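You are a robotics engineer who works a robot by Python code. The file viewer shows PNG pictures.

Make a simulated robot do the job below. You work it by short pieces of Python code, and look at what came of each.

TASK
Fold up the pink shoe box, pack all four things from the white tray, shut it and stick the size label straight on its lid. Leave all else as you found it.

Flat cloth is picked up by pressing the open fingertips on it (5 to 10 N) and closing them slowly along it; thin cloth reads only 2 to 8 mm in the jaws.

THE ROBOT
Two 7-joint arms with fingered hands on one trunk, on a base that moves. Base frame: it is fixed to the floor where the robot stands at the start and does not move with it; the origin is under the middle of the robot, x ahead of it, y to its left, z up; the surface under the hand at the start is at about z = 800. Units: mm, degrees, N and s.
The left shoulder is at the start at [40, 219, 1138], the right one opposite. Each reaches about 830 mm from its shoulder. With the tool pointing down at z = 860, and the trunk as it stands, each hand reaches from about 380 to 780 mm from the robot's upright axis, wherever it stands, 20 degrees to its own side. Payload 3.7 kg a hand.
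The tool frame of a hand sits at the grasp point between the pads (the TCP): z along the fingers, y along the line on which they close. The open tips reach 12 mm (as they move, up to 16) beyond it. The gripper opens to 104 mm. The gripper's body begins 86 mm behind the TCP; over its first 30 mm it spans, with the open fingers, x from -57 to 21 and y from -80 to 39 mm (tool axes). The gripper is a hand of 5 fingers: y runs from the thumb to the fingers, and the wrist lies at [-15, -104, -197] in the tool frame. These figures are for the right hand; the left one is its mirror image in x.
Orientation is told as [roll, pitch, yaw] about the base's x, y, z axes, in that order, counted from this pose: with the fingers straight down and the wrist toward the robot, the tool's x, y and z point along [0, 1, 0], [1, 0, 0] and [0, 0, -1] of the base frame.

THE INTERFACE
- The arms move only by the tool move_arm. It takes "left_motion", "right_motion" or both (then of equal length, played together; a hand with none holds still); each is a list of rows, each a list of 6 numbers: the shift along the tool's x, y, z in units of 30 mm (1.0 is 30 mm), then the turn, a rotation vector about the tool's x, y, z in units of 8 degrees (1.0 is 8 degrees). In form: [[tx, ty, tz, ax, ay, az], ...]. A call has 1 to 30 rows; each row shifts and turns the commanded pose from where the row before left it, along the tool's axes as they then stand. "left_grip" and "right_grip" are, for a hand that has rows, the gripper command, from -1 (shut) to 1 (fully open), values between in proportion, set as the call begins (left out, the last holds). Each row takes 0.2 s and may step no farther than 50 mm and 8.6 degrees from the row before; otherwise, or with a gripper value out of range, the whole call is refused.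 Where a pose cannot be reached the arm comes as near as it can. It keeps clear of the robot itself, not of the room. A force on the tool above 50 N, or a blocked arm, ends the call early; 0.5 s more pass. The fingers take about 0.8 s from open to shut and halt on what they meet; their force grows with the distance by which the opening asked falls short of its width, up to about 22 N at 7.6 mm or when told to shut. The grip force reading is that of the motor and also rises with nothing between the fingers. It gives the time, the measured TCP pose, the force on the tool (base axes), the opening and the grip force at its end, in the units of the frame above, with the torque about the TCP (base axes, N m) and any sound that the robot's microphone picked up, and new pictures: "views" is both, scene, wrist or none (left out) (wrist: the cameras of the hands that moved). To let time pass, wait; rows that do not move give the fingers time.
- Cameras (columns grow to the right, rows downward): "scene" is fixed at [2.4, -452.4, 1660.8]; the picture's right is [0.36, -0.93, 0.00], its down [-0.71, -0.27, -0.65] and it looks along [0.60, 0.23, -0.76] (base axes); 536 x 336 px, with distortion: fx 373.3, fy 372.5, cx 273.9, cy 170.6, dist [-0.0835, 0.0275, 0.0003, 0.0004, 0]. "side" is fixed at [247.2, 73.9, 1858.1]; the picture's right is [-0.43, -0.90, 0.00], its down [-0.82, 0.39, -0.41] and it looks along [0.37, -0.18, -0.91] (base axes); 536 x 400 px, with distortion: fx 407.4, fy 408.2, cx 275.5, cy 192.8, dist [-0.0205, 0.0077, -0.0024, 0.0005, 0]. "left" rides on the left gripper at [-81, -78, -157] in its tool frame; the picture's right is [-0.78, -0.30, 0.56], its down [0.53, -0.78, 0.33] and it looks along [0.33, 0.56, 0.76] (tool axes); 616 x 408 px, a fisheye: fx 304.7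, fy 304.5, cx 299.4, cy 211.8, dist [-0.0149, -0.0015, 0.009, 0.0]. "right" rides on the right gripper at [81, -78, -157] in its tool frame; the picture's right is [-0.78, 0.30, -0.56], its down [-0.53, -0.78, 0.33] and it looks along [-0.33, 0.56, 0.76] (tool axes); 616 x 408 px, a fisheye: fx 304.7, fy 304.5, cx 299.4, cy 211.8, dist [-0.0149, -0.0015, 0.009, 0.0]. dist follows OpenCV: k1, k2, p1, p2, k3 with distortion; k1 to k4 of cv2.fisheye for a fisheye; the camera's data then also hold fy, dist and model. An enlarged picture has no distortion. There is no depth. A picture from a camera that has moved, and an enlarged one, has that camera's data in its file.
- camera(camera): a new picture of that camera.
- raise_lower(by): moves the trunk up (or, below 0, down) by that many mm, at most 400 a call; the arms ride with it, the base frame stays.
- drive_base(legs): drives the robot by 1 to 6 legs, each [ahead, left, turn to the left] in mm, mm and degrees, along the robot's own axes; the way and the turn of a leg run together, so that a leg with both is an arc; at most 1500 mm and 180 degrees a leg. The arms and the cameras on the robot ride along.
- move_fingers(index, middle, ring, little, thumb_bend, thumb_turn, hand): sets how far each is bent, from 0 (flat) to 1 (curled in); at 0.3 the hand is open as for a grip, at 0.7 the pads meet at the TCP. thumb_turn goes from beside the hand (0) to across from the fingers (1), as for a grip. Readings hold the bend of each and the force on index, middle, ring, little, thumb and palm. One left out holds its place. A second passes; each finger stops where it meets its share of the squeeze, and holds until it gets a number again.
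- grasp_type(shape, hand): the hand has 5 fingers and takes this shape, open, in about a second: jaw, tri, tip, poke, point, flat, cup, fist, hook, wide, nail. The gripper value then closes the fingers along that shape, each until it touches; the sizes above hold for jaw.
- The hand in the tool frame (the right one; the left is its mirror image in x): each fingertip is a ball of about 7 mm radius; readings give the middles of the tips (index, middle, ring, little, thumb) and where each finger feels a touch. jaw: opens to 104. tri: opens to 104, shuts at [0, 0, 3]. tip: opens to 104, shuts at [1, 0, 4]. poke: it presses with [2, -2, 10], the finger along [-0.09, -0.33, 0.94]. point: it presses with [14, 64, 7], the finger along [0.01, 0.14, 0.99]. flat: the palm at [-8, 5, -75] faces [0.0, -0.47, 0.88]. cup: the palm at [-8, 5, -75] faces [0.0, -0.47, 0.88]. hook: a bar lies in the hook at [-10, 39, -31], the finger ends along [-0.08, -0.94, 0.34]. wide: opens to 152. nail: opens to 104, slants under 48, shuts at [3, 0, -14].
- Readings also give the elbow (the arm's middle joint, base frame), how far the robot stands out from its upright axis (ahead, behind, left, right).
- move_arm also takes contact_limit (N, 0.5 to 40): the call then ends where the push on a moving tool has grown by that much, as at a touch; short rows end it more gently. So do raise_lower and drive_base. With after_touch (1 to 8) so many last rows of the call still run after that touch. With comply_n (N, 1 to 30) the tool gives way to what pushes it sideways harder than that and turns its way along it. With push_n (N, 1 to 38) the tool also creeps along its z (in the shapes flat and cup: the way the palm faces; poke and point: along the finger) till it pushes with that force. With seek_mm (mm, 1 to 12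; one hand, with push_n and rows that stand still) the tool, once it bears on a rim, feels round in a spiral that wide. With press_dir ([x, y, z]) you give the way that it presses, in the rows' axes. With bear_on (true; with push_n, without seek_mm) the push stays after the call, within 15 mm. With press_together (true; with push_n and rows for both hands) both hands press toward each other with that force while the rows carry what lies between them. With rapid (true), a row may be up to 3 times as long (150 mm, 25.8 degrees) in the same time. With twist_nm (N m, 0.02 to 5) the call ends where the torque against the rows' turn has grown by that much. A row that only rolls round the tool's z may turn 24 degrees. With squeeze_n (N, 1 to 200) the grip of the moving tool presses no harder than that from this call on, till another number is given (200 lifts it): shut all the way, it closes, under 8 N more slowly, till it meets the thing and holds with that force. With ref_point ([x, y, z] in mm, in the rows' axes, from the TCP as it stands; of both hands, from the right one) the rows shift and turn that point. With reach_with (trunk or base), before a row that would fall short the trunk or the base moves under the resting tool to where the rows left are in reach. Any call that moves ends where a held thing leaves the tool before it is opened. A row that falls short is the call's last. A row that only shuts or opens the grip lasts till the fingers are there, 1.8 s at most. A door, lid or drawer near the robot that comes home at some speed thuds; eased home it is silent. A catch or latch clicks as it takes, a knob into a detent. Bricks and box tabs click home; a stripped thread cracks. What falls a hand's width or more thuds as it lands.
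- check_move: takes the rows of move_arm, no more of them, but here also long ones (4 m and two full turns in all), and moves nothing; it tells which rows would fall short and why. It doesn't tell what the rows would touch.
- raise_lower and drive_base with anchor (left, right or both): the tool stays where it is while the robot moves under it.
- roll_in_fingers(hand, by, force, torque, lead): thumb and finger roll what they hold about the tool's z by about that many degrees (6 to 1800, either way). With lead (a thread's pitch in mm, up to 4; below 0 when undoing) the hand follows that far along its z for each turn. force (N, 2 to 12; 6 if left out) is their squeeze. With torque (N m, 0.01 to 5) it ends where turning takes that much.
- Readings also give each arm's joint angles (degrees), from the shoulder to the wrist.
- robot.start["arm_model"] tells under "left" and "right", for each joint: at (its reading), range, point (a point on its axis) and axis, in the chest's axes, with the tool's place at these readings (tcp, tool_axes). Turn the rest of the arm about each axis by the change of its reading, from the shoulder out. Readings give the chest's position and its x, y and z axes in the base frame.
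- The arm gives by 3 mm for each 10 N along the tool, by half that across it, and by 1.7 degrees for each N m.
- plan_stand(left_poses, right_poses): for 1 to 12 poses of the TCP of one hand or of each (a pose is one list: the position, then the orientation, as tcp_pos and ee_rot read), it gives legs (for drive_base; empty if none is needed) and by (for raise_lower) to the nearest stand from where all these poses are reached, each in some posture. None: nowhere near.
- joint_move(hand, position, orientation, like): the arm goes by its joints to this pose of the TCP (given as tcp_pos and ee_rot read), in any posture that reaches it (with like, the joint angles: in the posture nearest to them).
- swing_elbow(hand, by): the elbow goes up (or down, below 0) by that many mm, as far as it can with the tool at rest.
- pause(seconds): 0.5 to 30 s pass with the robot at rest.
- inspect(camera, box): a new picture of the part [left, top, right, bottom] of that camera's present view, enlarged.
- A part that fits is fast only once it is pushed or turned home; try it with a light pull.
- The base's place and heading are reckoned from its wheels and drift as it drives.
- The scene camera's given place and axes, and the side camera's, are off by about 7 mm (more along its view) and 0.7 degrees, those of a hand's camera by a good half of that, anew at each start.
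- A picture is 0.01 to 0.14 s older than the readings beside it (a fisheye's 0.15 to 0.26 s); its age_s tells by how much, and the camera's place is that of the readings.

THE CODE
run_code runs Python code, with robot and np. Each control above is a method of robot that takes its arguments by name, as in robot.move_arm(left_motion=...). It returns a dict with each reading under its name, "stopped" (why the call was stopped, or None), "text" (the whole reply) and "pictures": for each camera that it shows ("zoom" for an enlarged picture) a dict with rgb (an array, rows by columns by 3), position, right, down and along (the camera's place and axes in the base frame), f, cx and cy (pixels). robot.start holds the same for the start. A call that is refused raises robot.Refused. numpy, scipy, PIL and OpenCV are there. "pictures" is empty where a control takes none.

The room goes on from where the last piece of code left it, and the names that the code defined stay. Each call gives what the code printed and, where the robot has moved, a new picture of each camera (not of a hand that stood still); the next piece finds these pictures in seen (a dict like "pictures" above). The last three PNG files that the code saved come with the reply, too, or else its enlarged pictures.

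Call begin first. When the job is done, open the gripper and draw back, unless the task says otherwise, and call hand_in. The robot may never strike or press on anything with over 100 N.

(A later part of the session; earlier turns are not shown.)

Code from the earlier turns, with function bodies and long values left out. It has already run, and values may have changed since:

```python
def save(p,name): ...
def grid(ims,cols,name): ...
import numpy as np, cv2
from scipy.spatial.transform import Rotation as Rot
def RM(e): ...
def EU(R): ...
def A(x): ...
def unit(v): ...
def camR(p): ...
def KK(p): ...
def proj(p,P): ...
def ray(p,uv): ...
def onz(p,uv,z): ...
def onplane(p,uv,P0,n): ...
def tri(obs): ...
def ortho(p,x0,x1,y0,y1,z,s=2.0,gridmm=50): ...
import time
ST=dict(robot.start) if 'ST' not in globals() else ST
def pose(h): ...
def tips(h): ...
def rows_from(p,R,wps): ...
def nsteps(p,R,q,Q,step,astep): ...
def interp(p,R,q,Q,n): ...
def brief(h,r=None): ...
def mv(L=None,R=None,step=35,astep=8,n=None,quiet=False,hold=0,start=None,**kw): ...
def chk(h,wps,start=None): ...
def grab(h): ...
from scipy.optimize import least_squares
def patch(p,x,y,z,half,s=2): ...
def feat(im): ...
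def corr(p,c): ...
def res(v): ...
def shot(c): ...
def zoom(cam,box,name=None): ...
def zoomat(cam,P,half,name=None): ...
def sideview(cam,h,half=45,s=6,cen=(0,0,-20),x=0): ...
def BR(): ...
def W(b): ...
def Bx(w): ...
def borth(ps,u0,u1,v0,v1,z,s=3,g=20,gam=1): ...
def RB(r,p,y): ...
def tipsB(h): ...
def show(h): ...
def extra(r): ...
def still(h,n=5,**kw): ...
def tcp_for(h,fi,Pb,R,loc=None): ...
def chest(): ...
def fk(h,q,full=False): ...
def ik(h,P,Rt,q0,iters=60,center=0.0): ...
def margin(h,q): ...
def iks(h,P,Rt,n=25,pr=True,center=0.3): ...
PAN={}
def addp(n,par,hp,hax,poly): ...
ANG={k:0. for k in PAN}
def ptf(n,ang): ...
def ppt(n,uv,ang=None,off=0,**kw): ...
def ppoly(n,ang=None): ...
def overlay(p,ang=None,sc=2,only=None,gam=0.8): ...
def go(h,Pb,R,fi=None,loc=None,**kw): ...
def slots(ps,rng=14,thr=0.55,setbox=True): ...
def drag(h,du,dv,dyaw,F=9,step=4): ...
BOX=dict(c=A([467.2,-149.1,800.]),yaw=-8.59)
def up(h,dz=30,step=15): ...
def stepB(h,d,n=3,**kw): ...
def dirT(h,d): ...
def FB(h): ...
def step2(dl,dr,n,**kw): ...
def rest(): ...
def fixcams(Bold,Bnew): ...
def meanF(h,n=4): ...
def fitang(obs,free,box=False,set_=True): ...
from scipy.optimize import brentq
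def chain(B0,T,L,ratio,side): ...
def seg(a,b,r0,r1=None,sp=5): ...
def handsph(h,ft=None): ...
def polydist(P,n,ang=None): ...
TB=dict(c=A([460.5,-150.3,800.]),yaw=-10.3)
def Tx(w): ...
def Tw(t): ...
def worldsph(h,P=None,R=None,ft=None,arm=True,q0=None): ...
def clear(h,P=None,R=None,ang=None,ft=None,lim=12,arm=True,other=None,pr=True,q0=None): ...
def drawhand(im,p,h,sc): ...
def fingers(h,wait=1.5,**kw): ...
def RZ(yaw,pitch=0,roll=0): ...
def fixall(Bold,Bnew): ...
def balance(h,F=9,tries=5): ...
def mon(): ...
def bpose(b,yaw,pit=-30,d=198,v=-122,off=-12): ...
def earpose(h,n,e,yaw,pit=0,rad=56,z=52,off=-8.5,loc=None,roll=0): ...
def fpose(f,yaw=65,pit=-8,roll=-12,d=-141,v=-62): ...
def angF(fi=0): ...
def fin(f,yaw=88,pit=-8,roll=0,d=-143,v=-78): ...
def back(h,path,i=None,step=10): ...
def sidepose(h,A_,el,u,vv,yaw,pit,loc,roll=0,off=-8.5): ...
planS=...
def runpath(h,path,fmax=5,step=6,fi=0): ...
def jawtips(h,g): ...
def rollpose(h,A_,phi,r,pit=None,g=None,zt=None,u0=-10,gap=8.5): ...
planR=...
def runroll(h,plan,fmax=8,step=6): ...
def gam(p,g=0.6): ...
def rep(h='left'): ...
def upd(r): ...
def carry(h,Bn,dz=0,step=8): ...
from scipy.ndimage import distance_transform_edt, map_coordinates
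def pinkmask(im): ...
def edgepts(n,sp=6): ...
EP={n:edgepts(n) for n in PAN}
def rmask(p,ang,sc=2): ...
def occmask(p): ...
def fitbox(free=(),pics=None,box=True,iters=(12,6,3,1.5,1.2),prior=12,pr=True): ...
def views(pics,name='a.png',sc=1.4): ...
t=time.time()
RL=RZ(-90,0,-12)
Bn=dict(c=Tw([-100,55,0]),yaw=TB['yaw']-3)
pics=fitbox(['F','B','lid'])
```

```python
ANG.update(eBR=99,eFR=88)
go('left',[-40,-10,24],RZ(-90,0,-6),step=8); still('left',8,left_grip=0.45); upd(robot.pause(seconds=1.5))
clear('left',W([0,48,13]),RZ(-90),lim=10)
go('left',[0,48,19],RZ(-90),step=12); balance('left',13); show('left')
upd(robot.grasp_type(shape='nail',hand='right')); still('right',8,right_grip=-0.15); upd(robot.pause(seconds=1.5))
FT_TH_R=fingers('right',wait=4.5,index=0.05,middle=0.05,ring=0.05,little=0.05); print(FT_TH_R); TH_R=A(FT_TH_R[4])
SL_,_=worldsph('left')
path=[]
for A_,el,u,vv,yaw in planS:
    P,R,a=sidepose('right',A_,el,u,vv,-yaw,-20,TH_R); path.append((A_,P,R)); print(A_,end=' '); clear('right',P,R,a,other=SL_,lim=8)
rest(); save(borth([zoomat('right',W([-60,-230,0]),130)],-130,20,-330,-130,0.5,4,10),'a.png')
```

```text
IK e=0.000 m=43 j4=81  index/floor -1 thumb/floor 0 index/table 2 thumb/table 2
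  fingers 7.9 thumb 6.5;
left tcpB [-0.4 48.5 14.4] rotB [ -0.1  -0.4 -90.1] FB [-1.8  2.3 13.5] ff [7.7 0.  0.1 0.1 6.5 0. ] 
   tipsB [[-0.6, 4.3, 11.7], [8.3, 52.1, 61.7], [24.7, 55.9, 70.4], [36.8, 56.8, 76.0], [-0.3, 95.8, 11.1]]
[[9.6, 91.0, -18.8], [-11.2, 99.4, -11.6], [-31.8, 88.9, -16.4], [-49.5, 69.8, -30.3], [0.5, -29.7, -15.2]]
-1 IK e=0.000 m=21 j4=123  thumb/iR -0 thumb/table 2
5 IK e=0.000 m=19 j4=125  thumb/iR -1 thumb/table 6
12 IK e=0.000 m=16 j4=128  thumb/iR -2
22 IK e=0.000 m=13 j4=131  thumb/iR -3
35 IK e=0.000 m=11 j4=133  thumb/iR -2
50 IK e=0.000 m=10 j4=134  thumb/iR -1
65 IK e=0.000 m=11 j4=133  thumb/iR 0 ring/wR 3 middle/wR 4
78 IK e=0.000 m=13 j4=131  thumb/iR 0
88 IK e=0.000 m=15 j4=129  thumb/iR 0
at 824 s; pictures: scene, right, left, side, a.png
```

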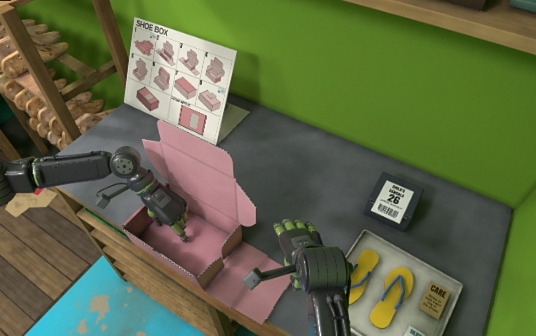

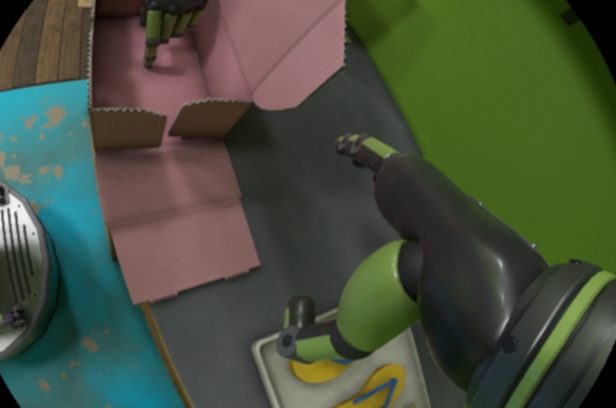

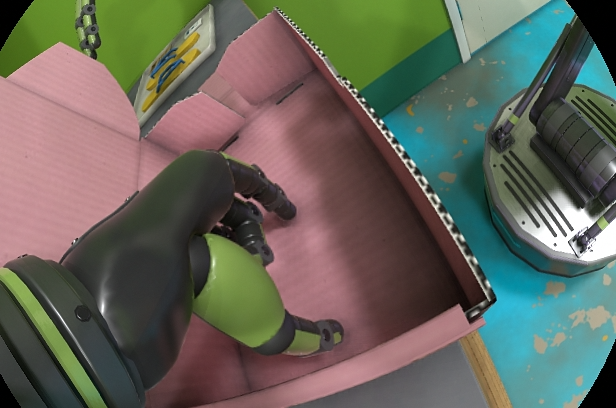

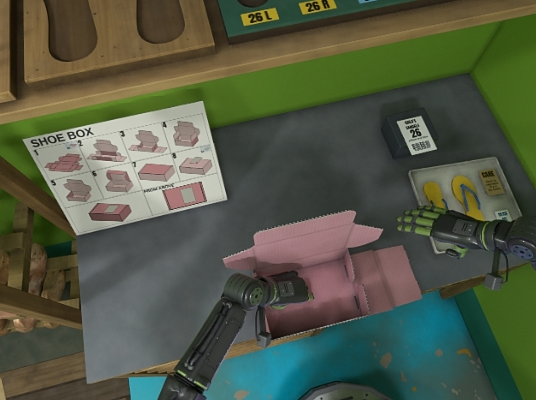

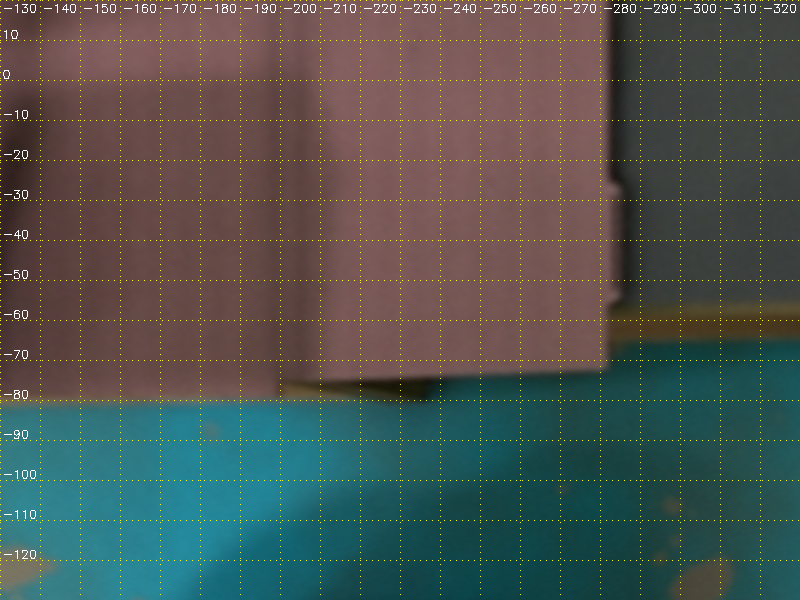

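```python
BOX['c']=W([0.7,1.5,0])
planS2=planS[:6]+[(65,8,-58,266,-22),(78,8,-57,266,-28),(88,8,-56,266,-30)]
path=[(A_,)+sidepose('right',A_,el,u,vv,-yaw,-20,TH_R)[:2] for A_,el,u,vv,yaw in planS2]
R=path[0][2]
go('right',[-92,-272,70],R,loc=TH_R,step=25); go('right',[-90,-272,-13],R,loc=TH_R,step=12,contact_limit=4); go('right',[-68,-271,-13],R,loc=TH_R,step=5,contact_limit=3); show('right')
g=runpath('right',path[:4],fmax=4.5,step=4,fi=4)
ok=g is None and ST['right_finger forces'][4]>0.4
if ok: g=runpath('right',path[4:],fmax=4.5,step=6,fi=4); ANG.update(SR=88,sR=8,iR=8)
rest(); grid([overlay(shot('left'),sc=1.5),overlay(shot('right'),sc=1.5)],2,'a.png')
```

```text
right tcpB [ -36.3 -282.5  -17.3] rotB [  0.1 -20.1 -19.7] FB [-0.2  0.8  0.1] ff [0.  0.  0.1 0.  0.  0. ] 
   tipsB [[41.3, -300.1, 31.6], [44.0, -323.0, 28.6], [28.8, -339.7, 31.7], [0.4, -349.5, 38.5], [-67.3, -270.9, -13.2]]
-1 [ -65.5 -269.2  -10.1] [0.9 0.5 0.5] [0.1, 0.1, 0.1, 0.0, 0.0, 0.0] | o [-1.   0.3 14.5]
5 [ -65.4 -269.7   10.7] [-0.1  0.2 -0.3] [0.1, 0.0, 0.0, 0.1, 0.3, 0.0] | o [-1.3  0.  12.8]
12 [ -62.8 -268.7   33.8] [ 0.3  1.1 -0.6] [0.0, 0.0, 0.1, 0.0, 0.8, 0.0] | o [-0.8  1.  14.2]
22 [ -56.7 -253.9   62.7] [-1.7  0.4 -0.4] [0.1, 0.0, 0.0, 0.1, 1.1, 0.0] | o [-0.6  1.6 13.3]
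35 [ -57.7 -235.4   91.5] [ 0.3 -0.3 -1. ] [0.0, 0.0, 0.0, 0.0, 1.0, 0.0] | o [-0.6  0.6 13.7]
50 [ -58.  -208.1  115.8] [ 1.2 -1.2 -0.8] [0.0, 0.1, 0.0, 0.0, 1.0, 0.0] | o [-0.9  0.4 13.4]
65 [ -57.7 -180.3  132.9] [-0.6 -3.8 -1.7] [0.0, 0.0, 0.0, 0.0, 4.6, 0.0] | o [-1.1  0.9 13.7]
GUARD
at 845 s; pictures: scene, right, side, a.png
```

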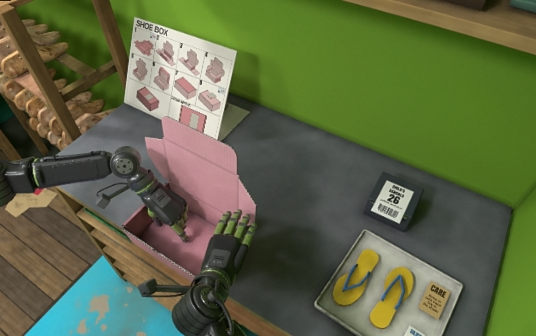

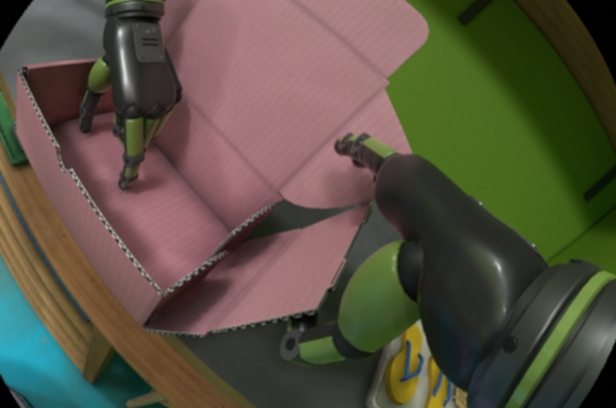

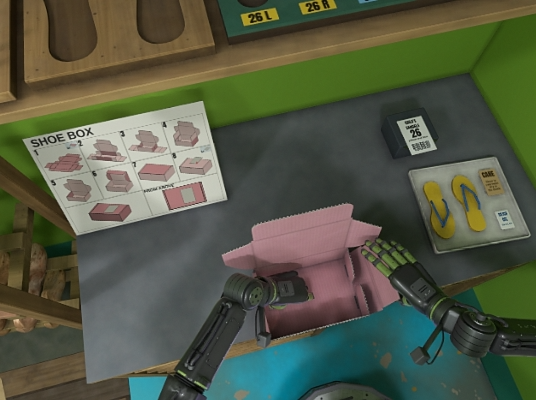

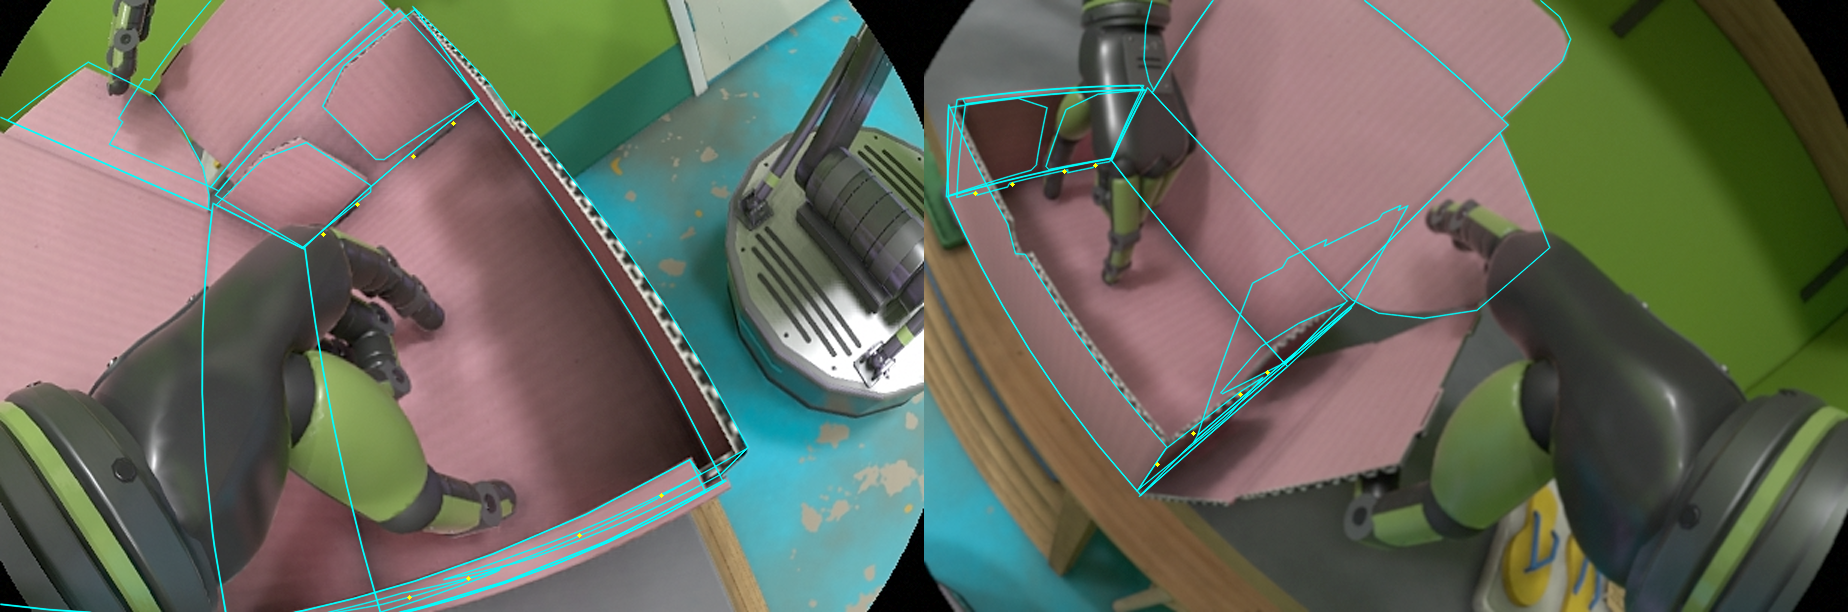

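```python
mv(R=[path[5][1:],path[4][1:],path[3][1:]],step=10,quiet=True); go('right',[-100,-275,75],path[3][2],loc=TH_R,step=15); go('right',[-95,-260,170],RZ(15,-15),loc=TH_R,step=25); rest()
ANG.update(SR=35,sR=4,iR=4)
pics=fitbox(['SR','iR','B','lid','wR']); views(pics)
MID=A(ST['right_fingertips'][1]); Rw=RZ(15,-15)
for w in (30,17,0,-13):
    a=dict(ANG,wR=w); P=tcp_for('right',1,ppt('wR',(243,-170),a,off=8.5),Rw,MID); print(w,end=' '); clear('right',P,Rw,a,other=SL_,lim=10)
```

```text
box T [-103.3   55.8] yaw rel -1.2 {'SR': 42.0, 'iR': -11.7, 'B': 87.6, 'lid': -5.7, 'wR': 14.6} n 838 med res 0.77
30 IK e=0.000 m=12 j4=132  middle/wR 1 ring/wR 2
17 IK e=0.000 m=14 j4=130  middle/wR 1 ring/wR 4
0 IK e=0.000 m=17 j4=127  middle/wR 1 ring/wR 8
-13 IK e=0.000 m=20 j4=124  middle/wR 1
at 851 s; pictures: scene, right, side, a.png
```

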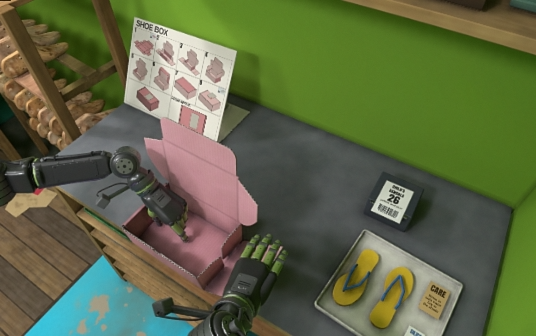

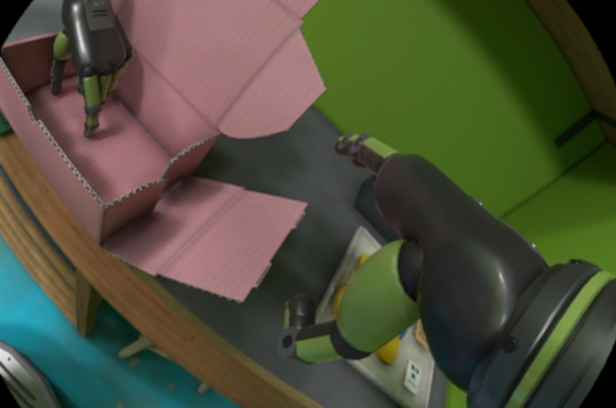

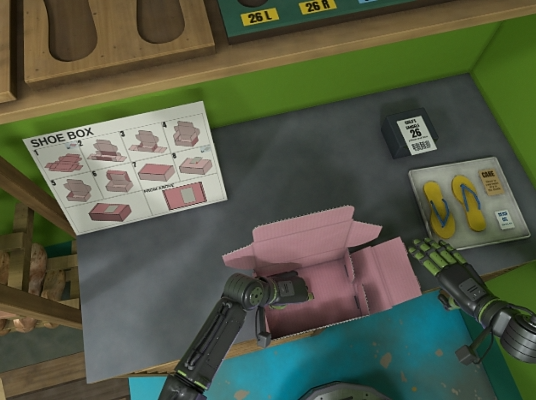

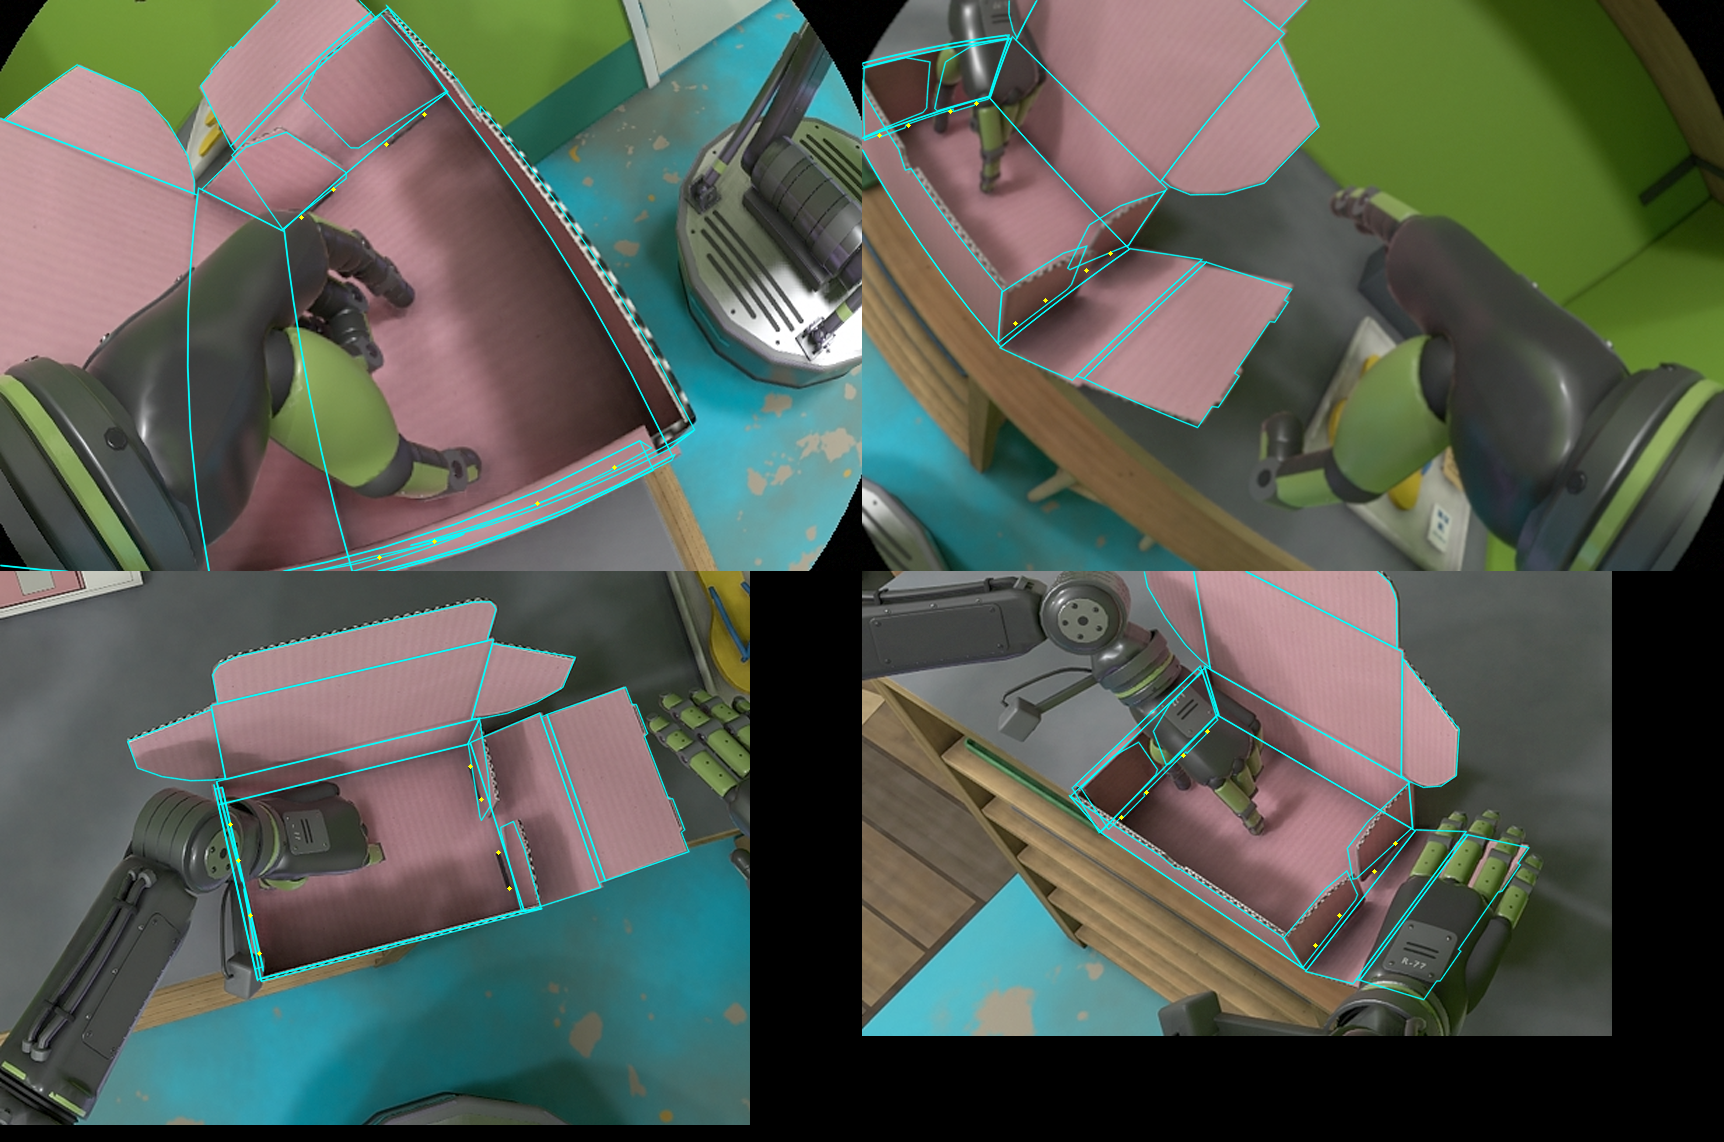

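```python
wp=[(w,tcp_for('right',1,ppt('wR',(240,-170),dict(ANG,wR=w),off=8.5),Rw,MID),Rw) for w in (35,10,-5,-20)]
mv(R=wp[0][1:],step=20,quiet=True); g=runpath('right',wp[1:],fmax=3,step=5,fi=1); mv(R=[wp[1][1:],wp[0][1:]],step=10,quiet=True)
go('right',[-95,-260,170],RZ(15,-15),loc=TH_R,step=25); rest()
ANG['wR']=3; pics=fitbox(['SR','iR','B','lid','wR']); views(pics)
print(ppt('wR',(224.5,-181)),ppt('wR',(195,-164)),ppt('wR',(172,-142)))
```

```text
10 [  75.4 -166.7  164.2] [-0.3 -0.5  0.4] [0.0, 0.3, 0.0, 0.0, 0.1, 0.1] | o [-0.8  1.  13. ]
-5 [  91.2 -170.7  164.1] [-1.5 -0.7  0.2] [0.0, 1.0, 0.0, 0.0, 0.0, 0.0] | o [-0.1  0.3 13. ]
-20 [ 104.1 -161.4  162. ] [-0.6 -1.1  0.6] [0.0, 0.9, 0.0, 0.0, 0.0, 0.1] | o [-0.7  0.2 13.3]
box T [-103.7   55.8] yaw rel -1.1 {'SR': 40.7, 'iR': -9.5, 'B': 86.8, 'lid': -5.2, 'wR': -3.2} n 832 med res 0.92
[  97.1 -180.9  145.5] [  91.8 -163.9  116.4] [  87.2 -142.    93.9]
at 860 s; pictures: scene, right, side, a.png
```

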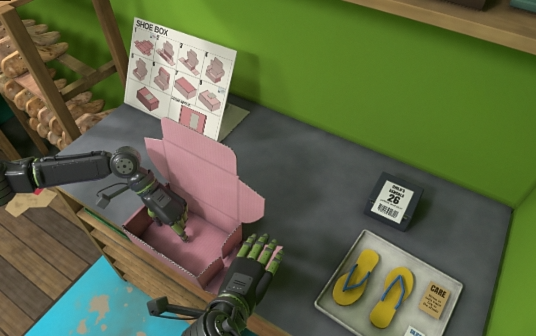

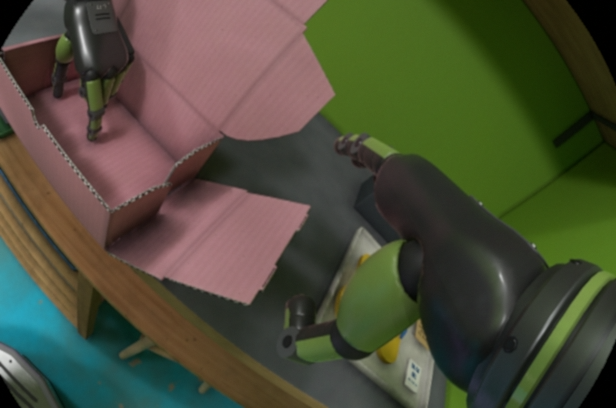

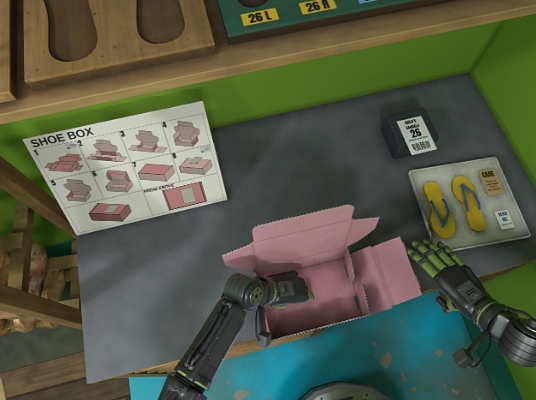

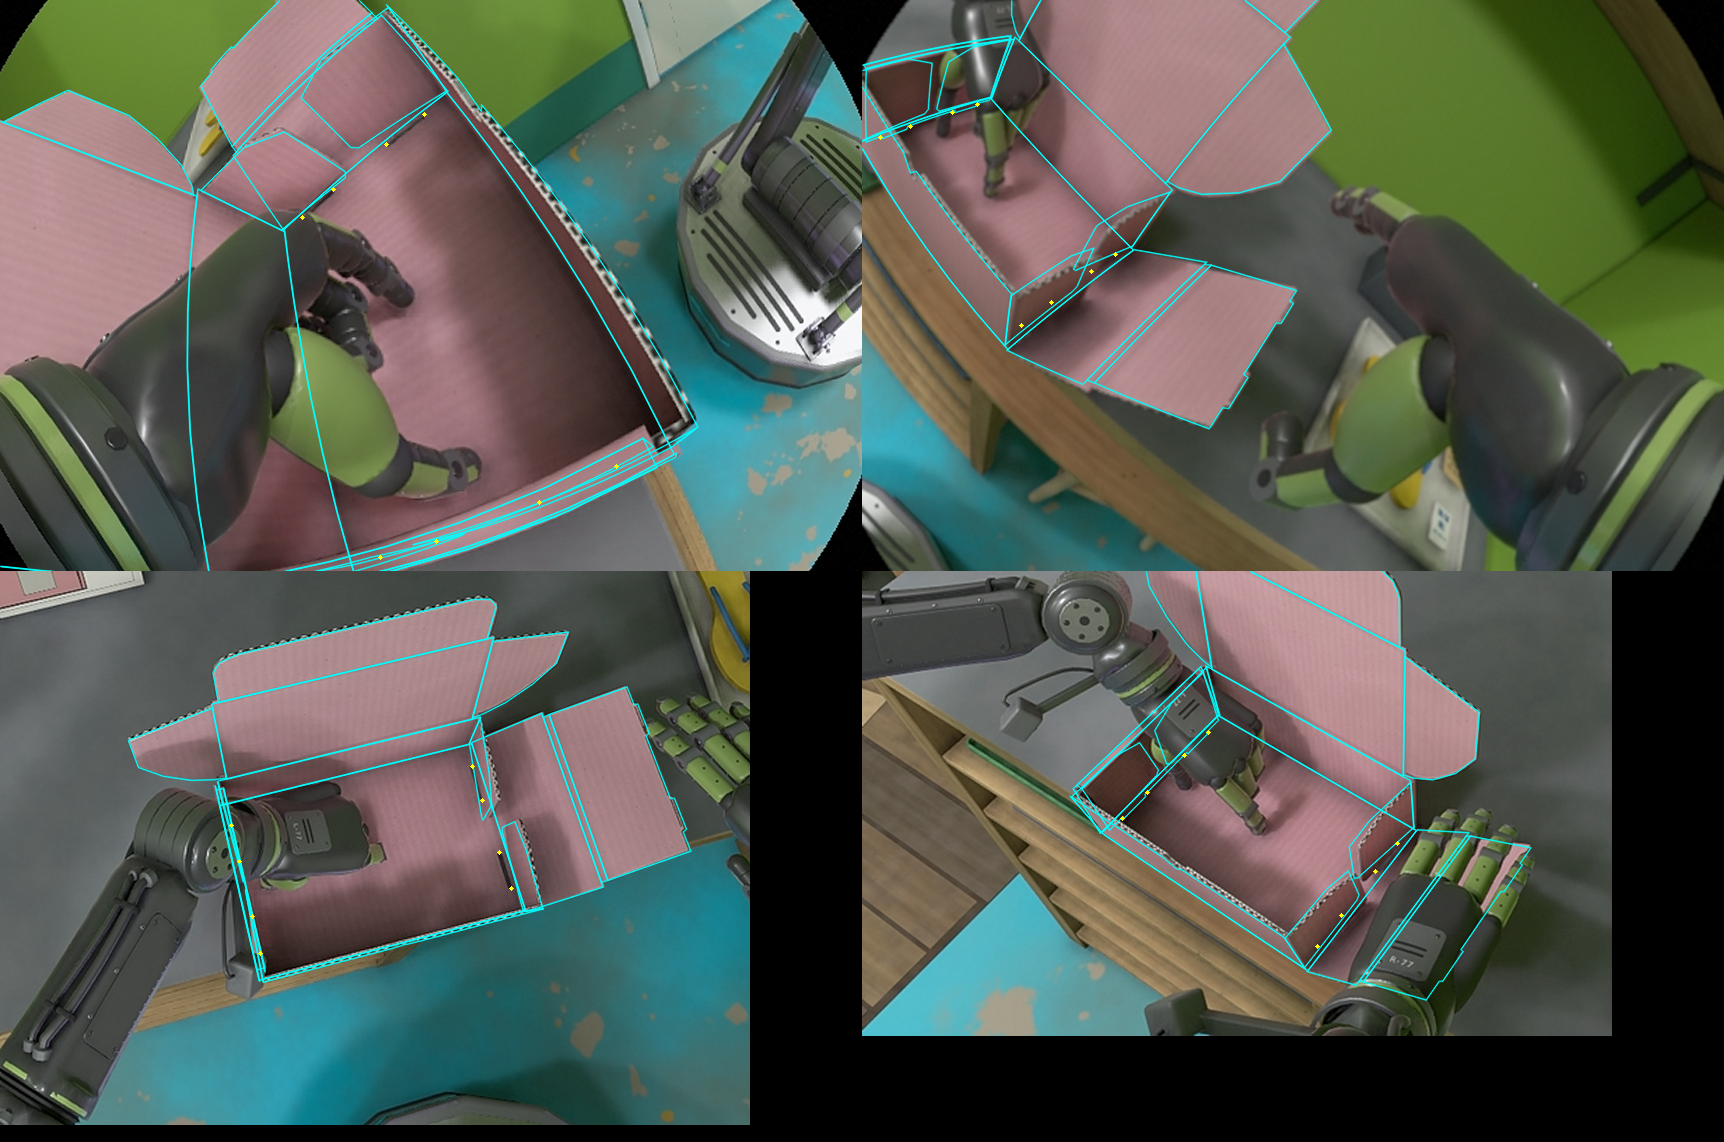

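```python
import inspect as _insp
print(ANG, BOX)
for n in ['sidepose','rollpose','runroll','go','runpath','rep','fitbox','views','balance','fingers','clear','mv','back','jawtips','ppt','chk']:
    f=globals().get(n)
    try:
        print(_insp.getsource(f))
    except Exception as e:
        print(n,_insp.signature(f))
print(planS); print(planS2); print(planR)
show('left'); show('right')
a=shot('scene'); b=shot('side'); c=shot('right'); d=shot('left')
grid([a['rgb'],b['rgb'],c['rgb'],d['rgb']],2,'g.png')
```

```text
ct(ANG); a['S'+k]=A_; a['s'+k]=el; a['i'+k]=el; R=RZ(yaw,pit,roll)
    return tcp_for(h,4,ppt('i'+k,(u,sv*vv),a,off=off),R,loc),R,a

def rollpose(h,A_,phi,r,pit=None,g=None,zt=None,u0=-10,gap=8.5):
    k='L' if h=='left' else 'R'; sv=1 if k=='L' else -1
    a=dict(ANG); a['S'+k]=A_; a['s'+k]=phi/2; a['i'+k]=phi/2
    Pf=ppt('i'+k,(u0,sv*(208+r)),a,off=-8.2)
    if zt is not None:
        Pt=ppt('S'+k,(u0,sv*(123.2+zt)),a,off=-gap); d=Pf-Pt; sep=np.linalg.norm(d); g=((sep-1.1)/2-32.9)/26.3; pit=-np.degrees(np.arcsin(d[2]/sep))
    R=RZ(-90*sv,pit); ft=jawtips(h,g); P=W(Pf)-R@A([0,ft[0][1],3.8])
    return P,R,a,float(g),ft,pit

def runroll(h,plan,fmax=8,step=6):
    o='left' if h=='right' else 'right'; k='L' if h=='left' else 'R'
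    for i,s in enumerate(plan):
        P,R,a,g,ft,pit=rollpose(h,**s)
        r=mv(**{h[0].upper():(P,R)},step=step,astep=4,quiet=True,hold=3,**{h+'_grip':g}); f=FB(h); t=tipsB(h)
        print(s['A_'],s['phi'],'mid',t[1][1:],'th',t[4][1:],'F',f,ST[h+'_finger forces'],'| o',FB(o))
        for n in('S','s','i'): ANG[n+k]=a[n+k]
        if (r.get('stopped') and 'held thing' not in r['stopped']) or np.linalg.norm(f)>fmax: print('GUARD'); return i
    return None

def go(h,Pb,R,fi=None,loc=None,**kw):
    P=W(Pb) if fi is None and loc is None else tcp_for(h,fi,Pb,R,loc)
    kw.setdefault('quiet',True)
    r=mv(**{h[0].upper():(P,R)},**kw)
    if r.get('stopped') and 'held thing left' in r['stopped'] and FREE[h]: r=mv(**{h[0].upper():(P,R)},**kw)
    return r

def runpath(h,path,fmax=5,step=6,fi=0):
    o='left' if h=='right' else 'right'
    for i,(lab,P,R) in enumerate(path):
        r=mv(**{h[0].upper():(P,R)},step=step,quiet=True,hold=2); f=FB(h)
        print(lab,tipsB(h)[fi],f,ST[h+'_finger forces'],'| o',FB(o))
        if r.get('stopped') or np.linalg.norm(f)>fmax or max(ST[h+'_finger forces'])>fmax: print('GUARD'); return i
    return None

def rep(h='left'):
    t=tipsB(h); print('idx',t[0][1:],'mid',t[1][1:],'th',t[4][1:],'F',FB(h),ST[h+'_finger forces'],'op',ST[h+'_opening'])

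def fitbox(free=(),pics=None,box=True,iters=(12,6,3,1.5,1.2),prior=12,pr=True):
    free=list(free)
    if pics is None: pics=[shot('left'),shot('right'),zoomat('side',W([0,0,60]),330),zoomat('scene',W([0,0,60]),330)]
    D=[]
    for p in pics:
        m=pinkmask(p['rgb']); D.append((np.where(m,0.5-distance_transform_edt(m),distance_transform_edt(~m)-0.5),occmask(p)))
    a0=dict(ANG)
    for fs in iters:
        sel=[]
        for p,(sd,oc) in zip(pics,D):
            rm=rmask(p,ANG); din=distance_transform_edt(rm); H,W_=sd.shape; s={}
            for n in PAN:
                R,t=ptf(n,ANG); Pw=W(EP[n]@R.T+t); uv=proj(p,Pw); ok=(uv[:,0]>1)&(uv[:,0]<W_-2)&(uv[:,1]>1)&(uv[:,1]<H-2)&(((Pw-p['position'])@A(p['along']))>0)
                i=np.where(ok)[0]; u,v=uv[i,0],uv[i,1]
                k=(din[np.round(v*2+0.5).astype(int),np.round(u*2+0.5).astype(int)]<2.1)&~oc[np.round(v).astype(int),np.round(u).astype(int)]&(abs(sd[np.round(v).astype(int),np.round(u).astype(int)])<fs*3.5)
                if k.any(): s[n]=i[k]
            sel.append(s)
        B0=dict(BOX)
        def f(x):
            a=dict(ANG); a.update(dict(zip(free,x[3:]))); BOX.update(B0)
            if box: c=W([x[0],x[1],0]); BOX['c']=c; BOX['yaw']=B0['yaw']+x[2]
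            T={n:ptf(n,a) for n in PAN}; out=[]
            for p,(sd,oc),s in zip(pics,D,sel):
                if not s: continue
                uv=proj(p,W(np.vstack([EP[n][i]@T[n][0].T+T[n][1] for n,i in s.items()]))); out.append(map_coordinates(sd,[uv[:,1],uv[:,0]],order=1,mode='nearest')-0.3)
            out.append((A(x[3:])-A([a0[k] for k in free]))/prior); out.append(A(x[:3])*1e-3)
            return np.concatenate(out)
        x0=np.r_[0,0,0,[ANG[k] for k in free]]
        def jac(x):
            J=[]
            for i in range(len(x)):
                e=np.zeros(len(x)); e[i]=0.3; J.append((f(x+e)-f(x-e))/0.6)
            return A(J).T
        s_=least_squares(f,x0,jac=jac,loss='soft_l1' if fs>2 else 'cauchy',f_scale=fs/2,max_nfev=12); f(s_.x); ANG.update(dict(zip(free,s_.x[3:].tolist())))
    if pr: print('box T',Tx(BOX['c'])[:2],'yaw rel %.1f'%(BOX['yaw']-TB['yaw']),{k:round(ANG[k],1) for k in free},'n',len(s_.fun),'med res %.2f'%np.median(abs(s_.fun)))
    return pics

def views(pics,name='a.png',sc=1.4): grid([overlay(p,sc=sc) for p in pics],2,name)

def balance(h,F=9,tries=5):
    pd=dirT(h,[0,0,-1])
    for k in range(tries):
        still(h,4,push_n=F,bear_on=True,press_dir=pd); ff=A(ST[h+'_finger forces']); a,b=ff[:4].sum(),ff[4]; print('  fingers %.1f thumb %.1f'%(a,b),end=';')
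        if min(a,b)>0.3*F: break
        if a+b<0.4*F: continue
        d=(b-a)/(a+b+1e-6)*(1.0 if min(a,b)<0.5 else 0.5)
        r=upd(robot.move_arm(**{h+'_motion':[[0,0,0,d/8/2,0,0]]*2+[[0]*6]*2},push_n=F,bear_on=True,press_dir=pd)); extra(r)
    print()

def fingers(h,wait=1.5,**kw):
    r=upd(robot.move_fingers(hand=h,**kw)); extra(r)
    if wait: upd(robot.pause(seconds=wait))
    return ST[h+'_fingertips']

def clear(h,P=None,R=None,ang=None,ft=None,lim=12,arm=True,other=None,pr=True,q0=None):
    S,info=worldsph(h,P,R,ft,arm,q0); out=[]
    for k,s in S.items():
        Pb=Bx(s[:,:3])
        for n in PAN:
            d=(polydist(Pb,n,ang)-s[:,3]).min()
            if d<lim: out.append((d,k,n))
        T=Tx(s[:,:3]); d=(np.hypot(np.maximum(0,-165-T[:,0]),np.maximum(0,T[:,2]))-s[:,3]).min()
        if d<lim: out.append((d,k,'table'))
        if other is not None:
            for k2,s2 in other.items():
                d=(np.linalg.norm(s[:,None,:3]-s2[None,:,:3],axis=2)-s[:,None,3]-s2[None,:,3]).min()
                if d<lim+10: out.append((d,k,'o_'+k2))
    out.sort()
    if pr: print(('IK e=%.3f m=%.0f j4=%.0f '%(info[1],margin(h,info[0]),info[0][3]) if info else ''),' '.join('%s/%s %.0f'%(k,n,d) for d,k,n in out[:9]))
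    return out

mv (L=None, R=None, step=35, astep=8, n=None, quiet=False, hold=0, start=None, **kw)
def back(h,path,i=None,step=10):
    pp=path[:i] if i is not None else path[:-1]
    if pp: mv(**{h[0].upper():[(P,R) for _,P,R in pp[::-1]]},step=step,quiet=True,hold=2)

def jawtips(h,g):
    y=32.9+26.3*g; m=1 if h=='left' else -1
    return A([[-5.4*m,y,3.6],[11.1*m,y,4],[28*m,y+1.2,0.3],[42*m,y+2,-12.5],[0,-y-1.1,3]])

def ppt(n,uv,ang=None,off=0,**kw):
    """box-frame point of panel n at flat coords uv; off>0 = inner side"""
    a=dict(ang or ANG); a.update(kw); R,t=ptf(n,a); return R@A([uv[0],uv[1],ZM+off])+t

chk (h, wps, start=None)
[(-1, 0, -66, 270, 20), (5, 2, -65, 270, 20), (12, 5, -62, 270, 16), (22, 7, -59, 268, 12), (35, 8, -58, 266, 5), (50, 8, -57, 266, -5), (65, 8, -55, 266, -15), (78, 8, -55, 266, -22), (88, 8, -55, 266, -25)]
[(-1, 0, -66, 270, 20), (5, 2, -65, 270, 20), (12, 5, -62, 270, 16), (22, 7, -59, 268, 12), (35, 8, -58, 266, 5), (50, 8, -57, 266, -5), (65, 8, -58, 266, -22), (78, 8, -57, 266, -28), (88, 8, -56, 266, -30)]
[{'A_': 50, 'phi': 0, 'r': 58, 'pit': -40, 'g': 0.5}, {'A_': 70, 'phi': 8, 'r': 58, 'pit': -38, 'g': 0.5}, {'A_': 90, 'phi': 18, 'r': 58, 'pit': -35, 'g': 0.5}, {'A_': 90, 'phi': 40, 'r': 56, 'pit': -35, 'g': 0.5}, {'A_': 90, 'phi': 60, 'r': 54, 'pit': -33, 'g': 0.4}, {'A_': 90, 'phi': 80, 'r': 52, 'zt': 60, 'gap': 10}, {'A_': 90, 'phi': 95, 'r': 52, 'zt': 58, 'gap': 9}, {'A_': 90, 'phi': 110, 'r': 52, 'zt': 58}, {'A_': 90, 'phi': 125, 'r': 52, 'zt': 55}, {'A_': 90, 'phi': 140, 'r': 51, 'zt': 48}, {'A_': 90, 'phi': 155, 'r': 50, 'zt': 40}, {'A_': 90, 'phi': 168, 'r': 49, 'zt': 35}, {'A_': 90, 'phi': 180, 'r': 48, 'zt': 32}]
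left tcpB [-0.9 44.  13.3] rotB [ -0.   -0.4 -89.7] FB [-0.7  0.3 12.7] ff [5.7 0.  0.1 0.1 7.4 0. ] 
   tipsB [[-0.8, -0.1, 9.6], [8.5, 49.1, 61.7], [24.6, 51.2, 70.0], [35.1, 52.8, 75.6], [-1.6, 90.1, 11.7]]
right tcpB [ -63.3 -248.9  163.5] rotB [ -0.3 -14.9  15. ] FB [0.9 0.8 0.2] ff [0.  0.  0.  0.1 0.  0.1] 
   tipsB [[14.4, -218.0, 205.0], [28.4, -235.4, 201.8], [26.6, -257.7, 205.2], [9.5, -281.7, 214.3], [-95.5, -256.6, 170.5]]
at 860 s; pictures: g.png
```

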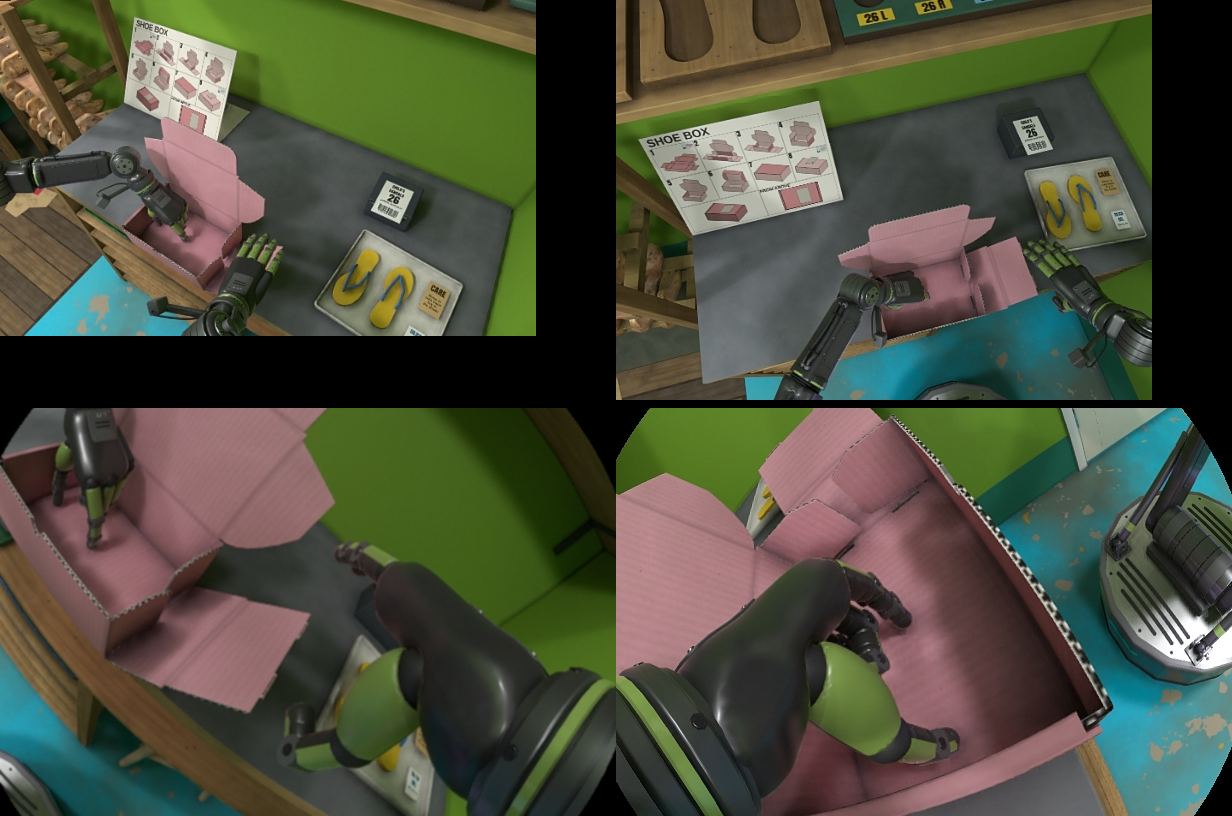

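```python
print({k:round(v,1) for k,v in ANG.items()})
pics=fitbox(['SR','iR','wR','lid']); views(pics)
```

```text
{'floor': 0.0, 'F': 84.5, 'B': 86.8, 'lid': -5.2, 'T': 1.0, 'eFL': 92, 'eBL': 92, 'SL': 90, 'sL': 90, 'iL': 90, 'wL': -0.7, 'eFR': 88, 'eBR': 99, 'SR': 40.7, 'sR': 4, 'iR': -9.5, 'wR': -3.2}
box T [-103.8   55.9] yaw rel -1.0 {'SR': 40.3, 'iR': -8.5, 'wR': -3.0, 'lid': -5.2} n 796 med res 0.88
at 860 s; pictures: a.png
```

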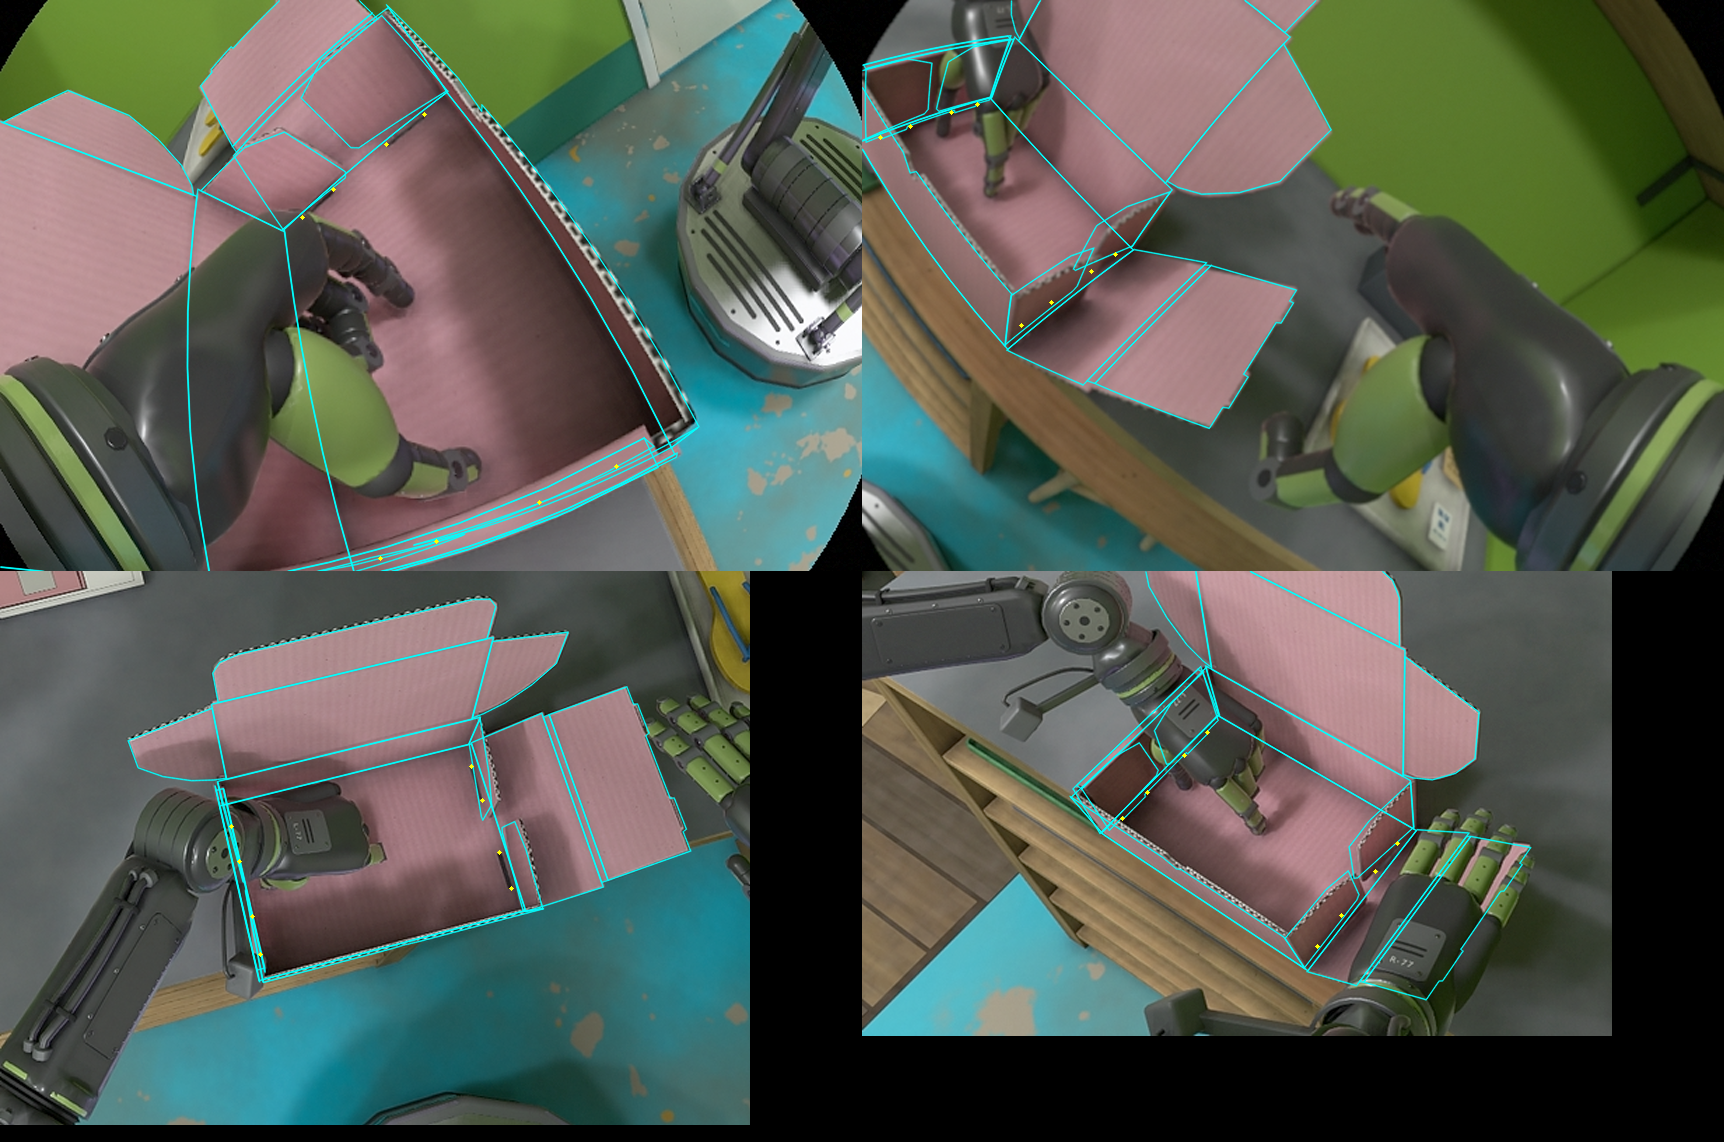

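```python
ANG['sR']=-2; ANG['iR']=-3
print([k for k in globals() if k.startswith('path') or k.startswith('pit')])
oth,_=worldsph('left')
for pit in (-15,):
  print('pit',pit)
  for (A_,el,u,vv,yaw) in [(25,0,-100,266,5),(25,0,-59,266,5),(38,4,-58,266,5),(50,8,-57,266,-5),(65,8,-58,266,-22),(78,8,-57,266,-28),(88,8,-56,266,-30)]:
    P,R,a=sidepose('right',A_,el,u,vv,-yaw,pit,TH_R)
    if A_<38: a=dict(ANG)
    print(A_,np.round(Bx(P+R@A(TH_R))),end=' '); clear('right',P,R,a,other=oth,lim=14)
for k in globals():
    pass
try:
    for lab,P,R in pathS: print(lab,np.round(Bx(P+R@A(TH_R))),np.round(EU(BR().T@R)))
except Exception as e: print(e)
```

```text
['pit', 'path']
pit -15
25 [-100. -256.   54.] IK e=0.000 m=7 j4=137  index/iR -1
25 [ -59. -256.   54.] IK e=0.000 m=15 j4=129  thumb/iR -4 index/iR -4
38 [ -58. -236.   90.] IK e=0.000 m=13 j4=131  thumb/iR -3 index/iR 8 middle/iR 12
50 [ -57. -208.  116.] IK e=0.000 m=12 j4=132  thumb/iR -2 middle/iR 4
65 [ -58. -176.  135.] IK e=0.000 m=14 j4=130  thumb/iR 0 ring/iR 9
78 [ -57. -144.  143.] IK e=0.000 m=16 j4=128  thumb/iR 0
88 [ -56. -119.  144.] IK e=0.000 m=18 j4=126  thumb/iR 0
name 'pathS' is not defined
at 860 s; pictures: none, as the robot has not moved
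```

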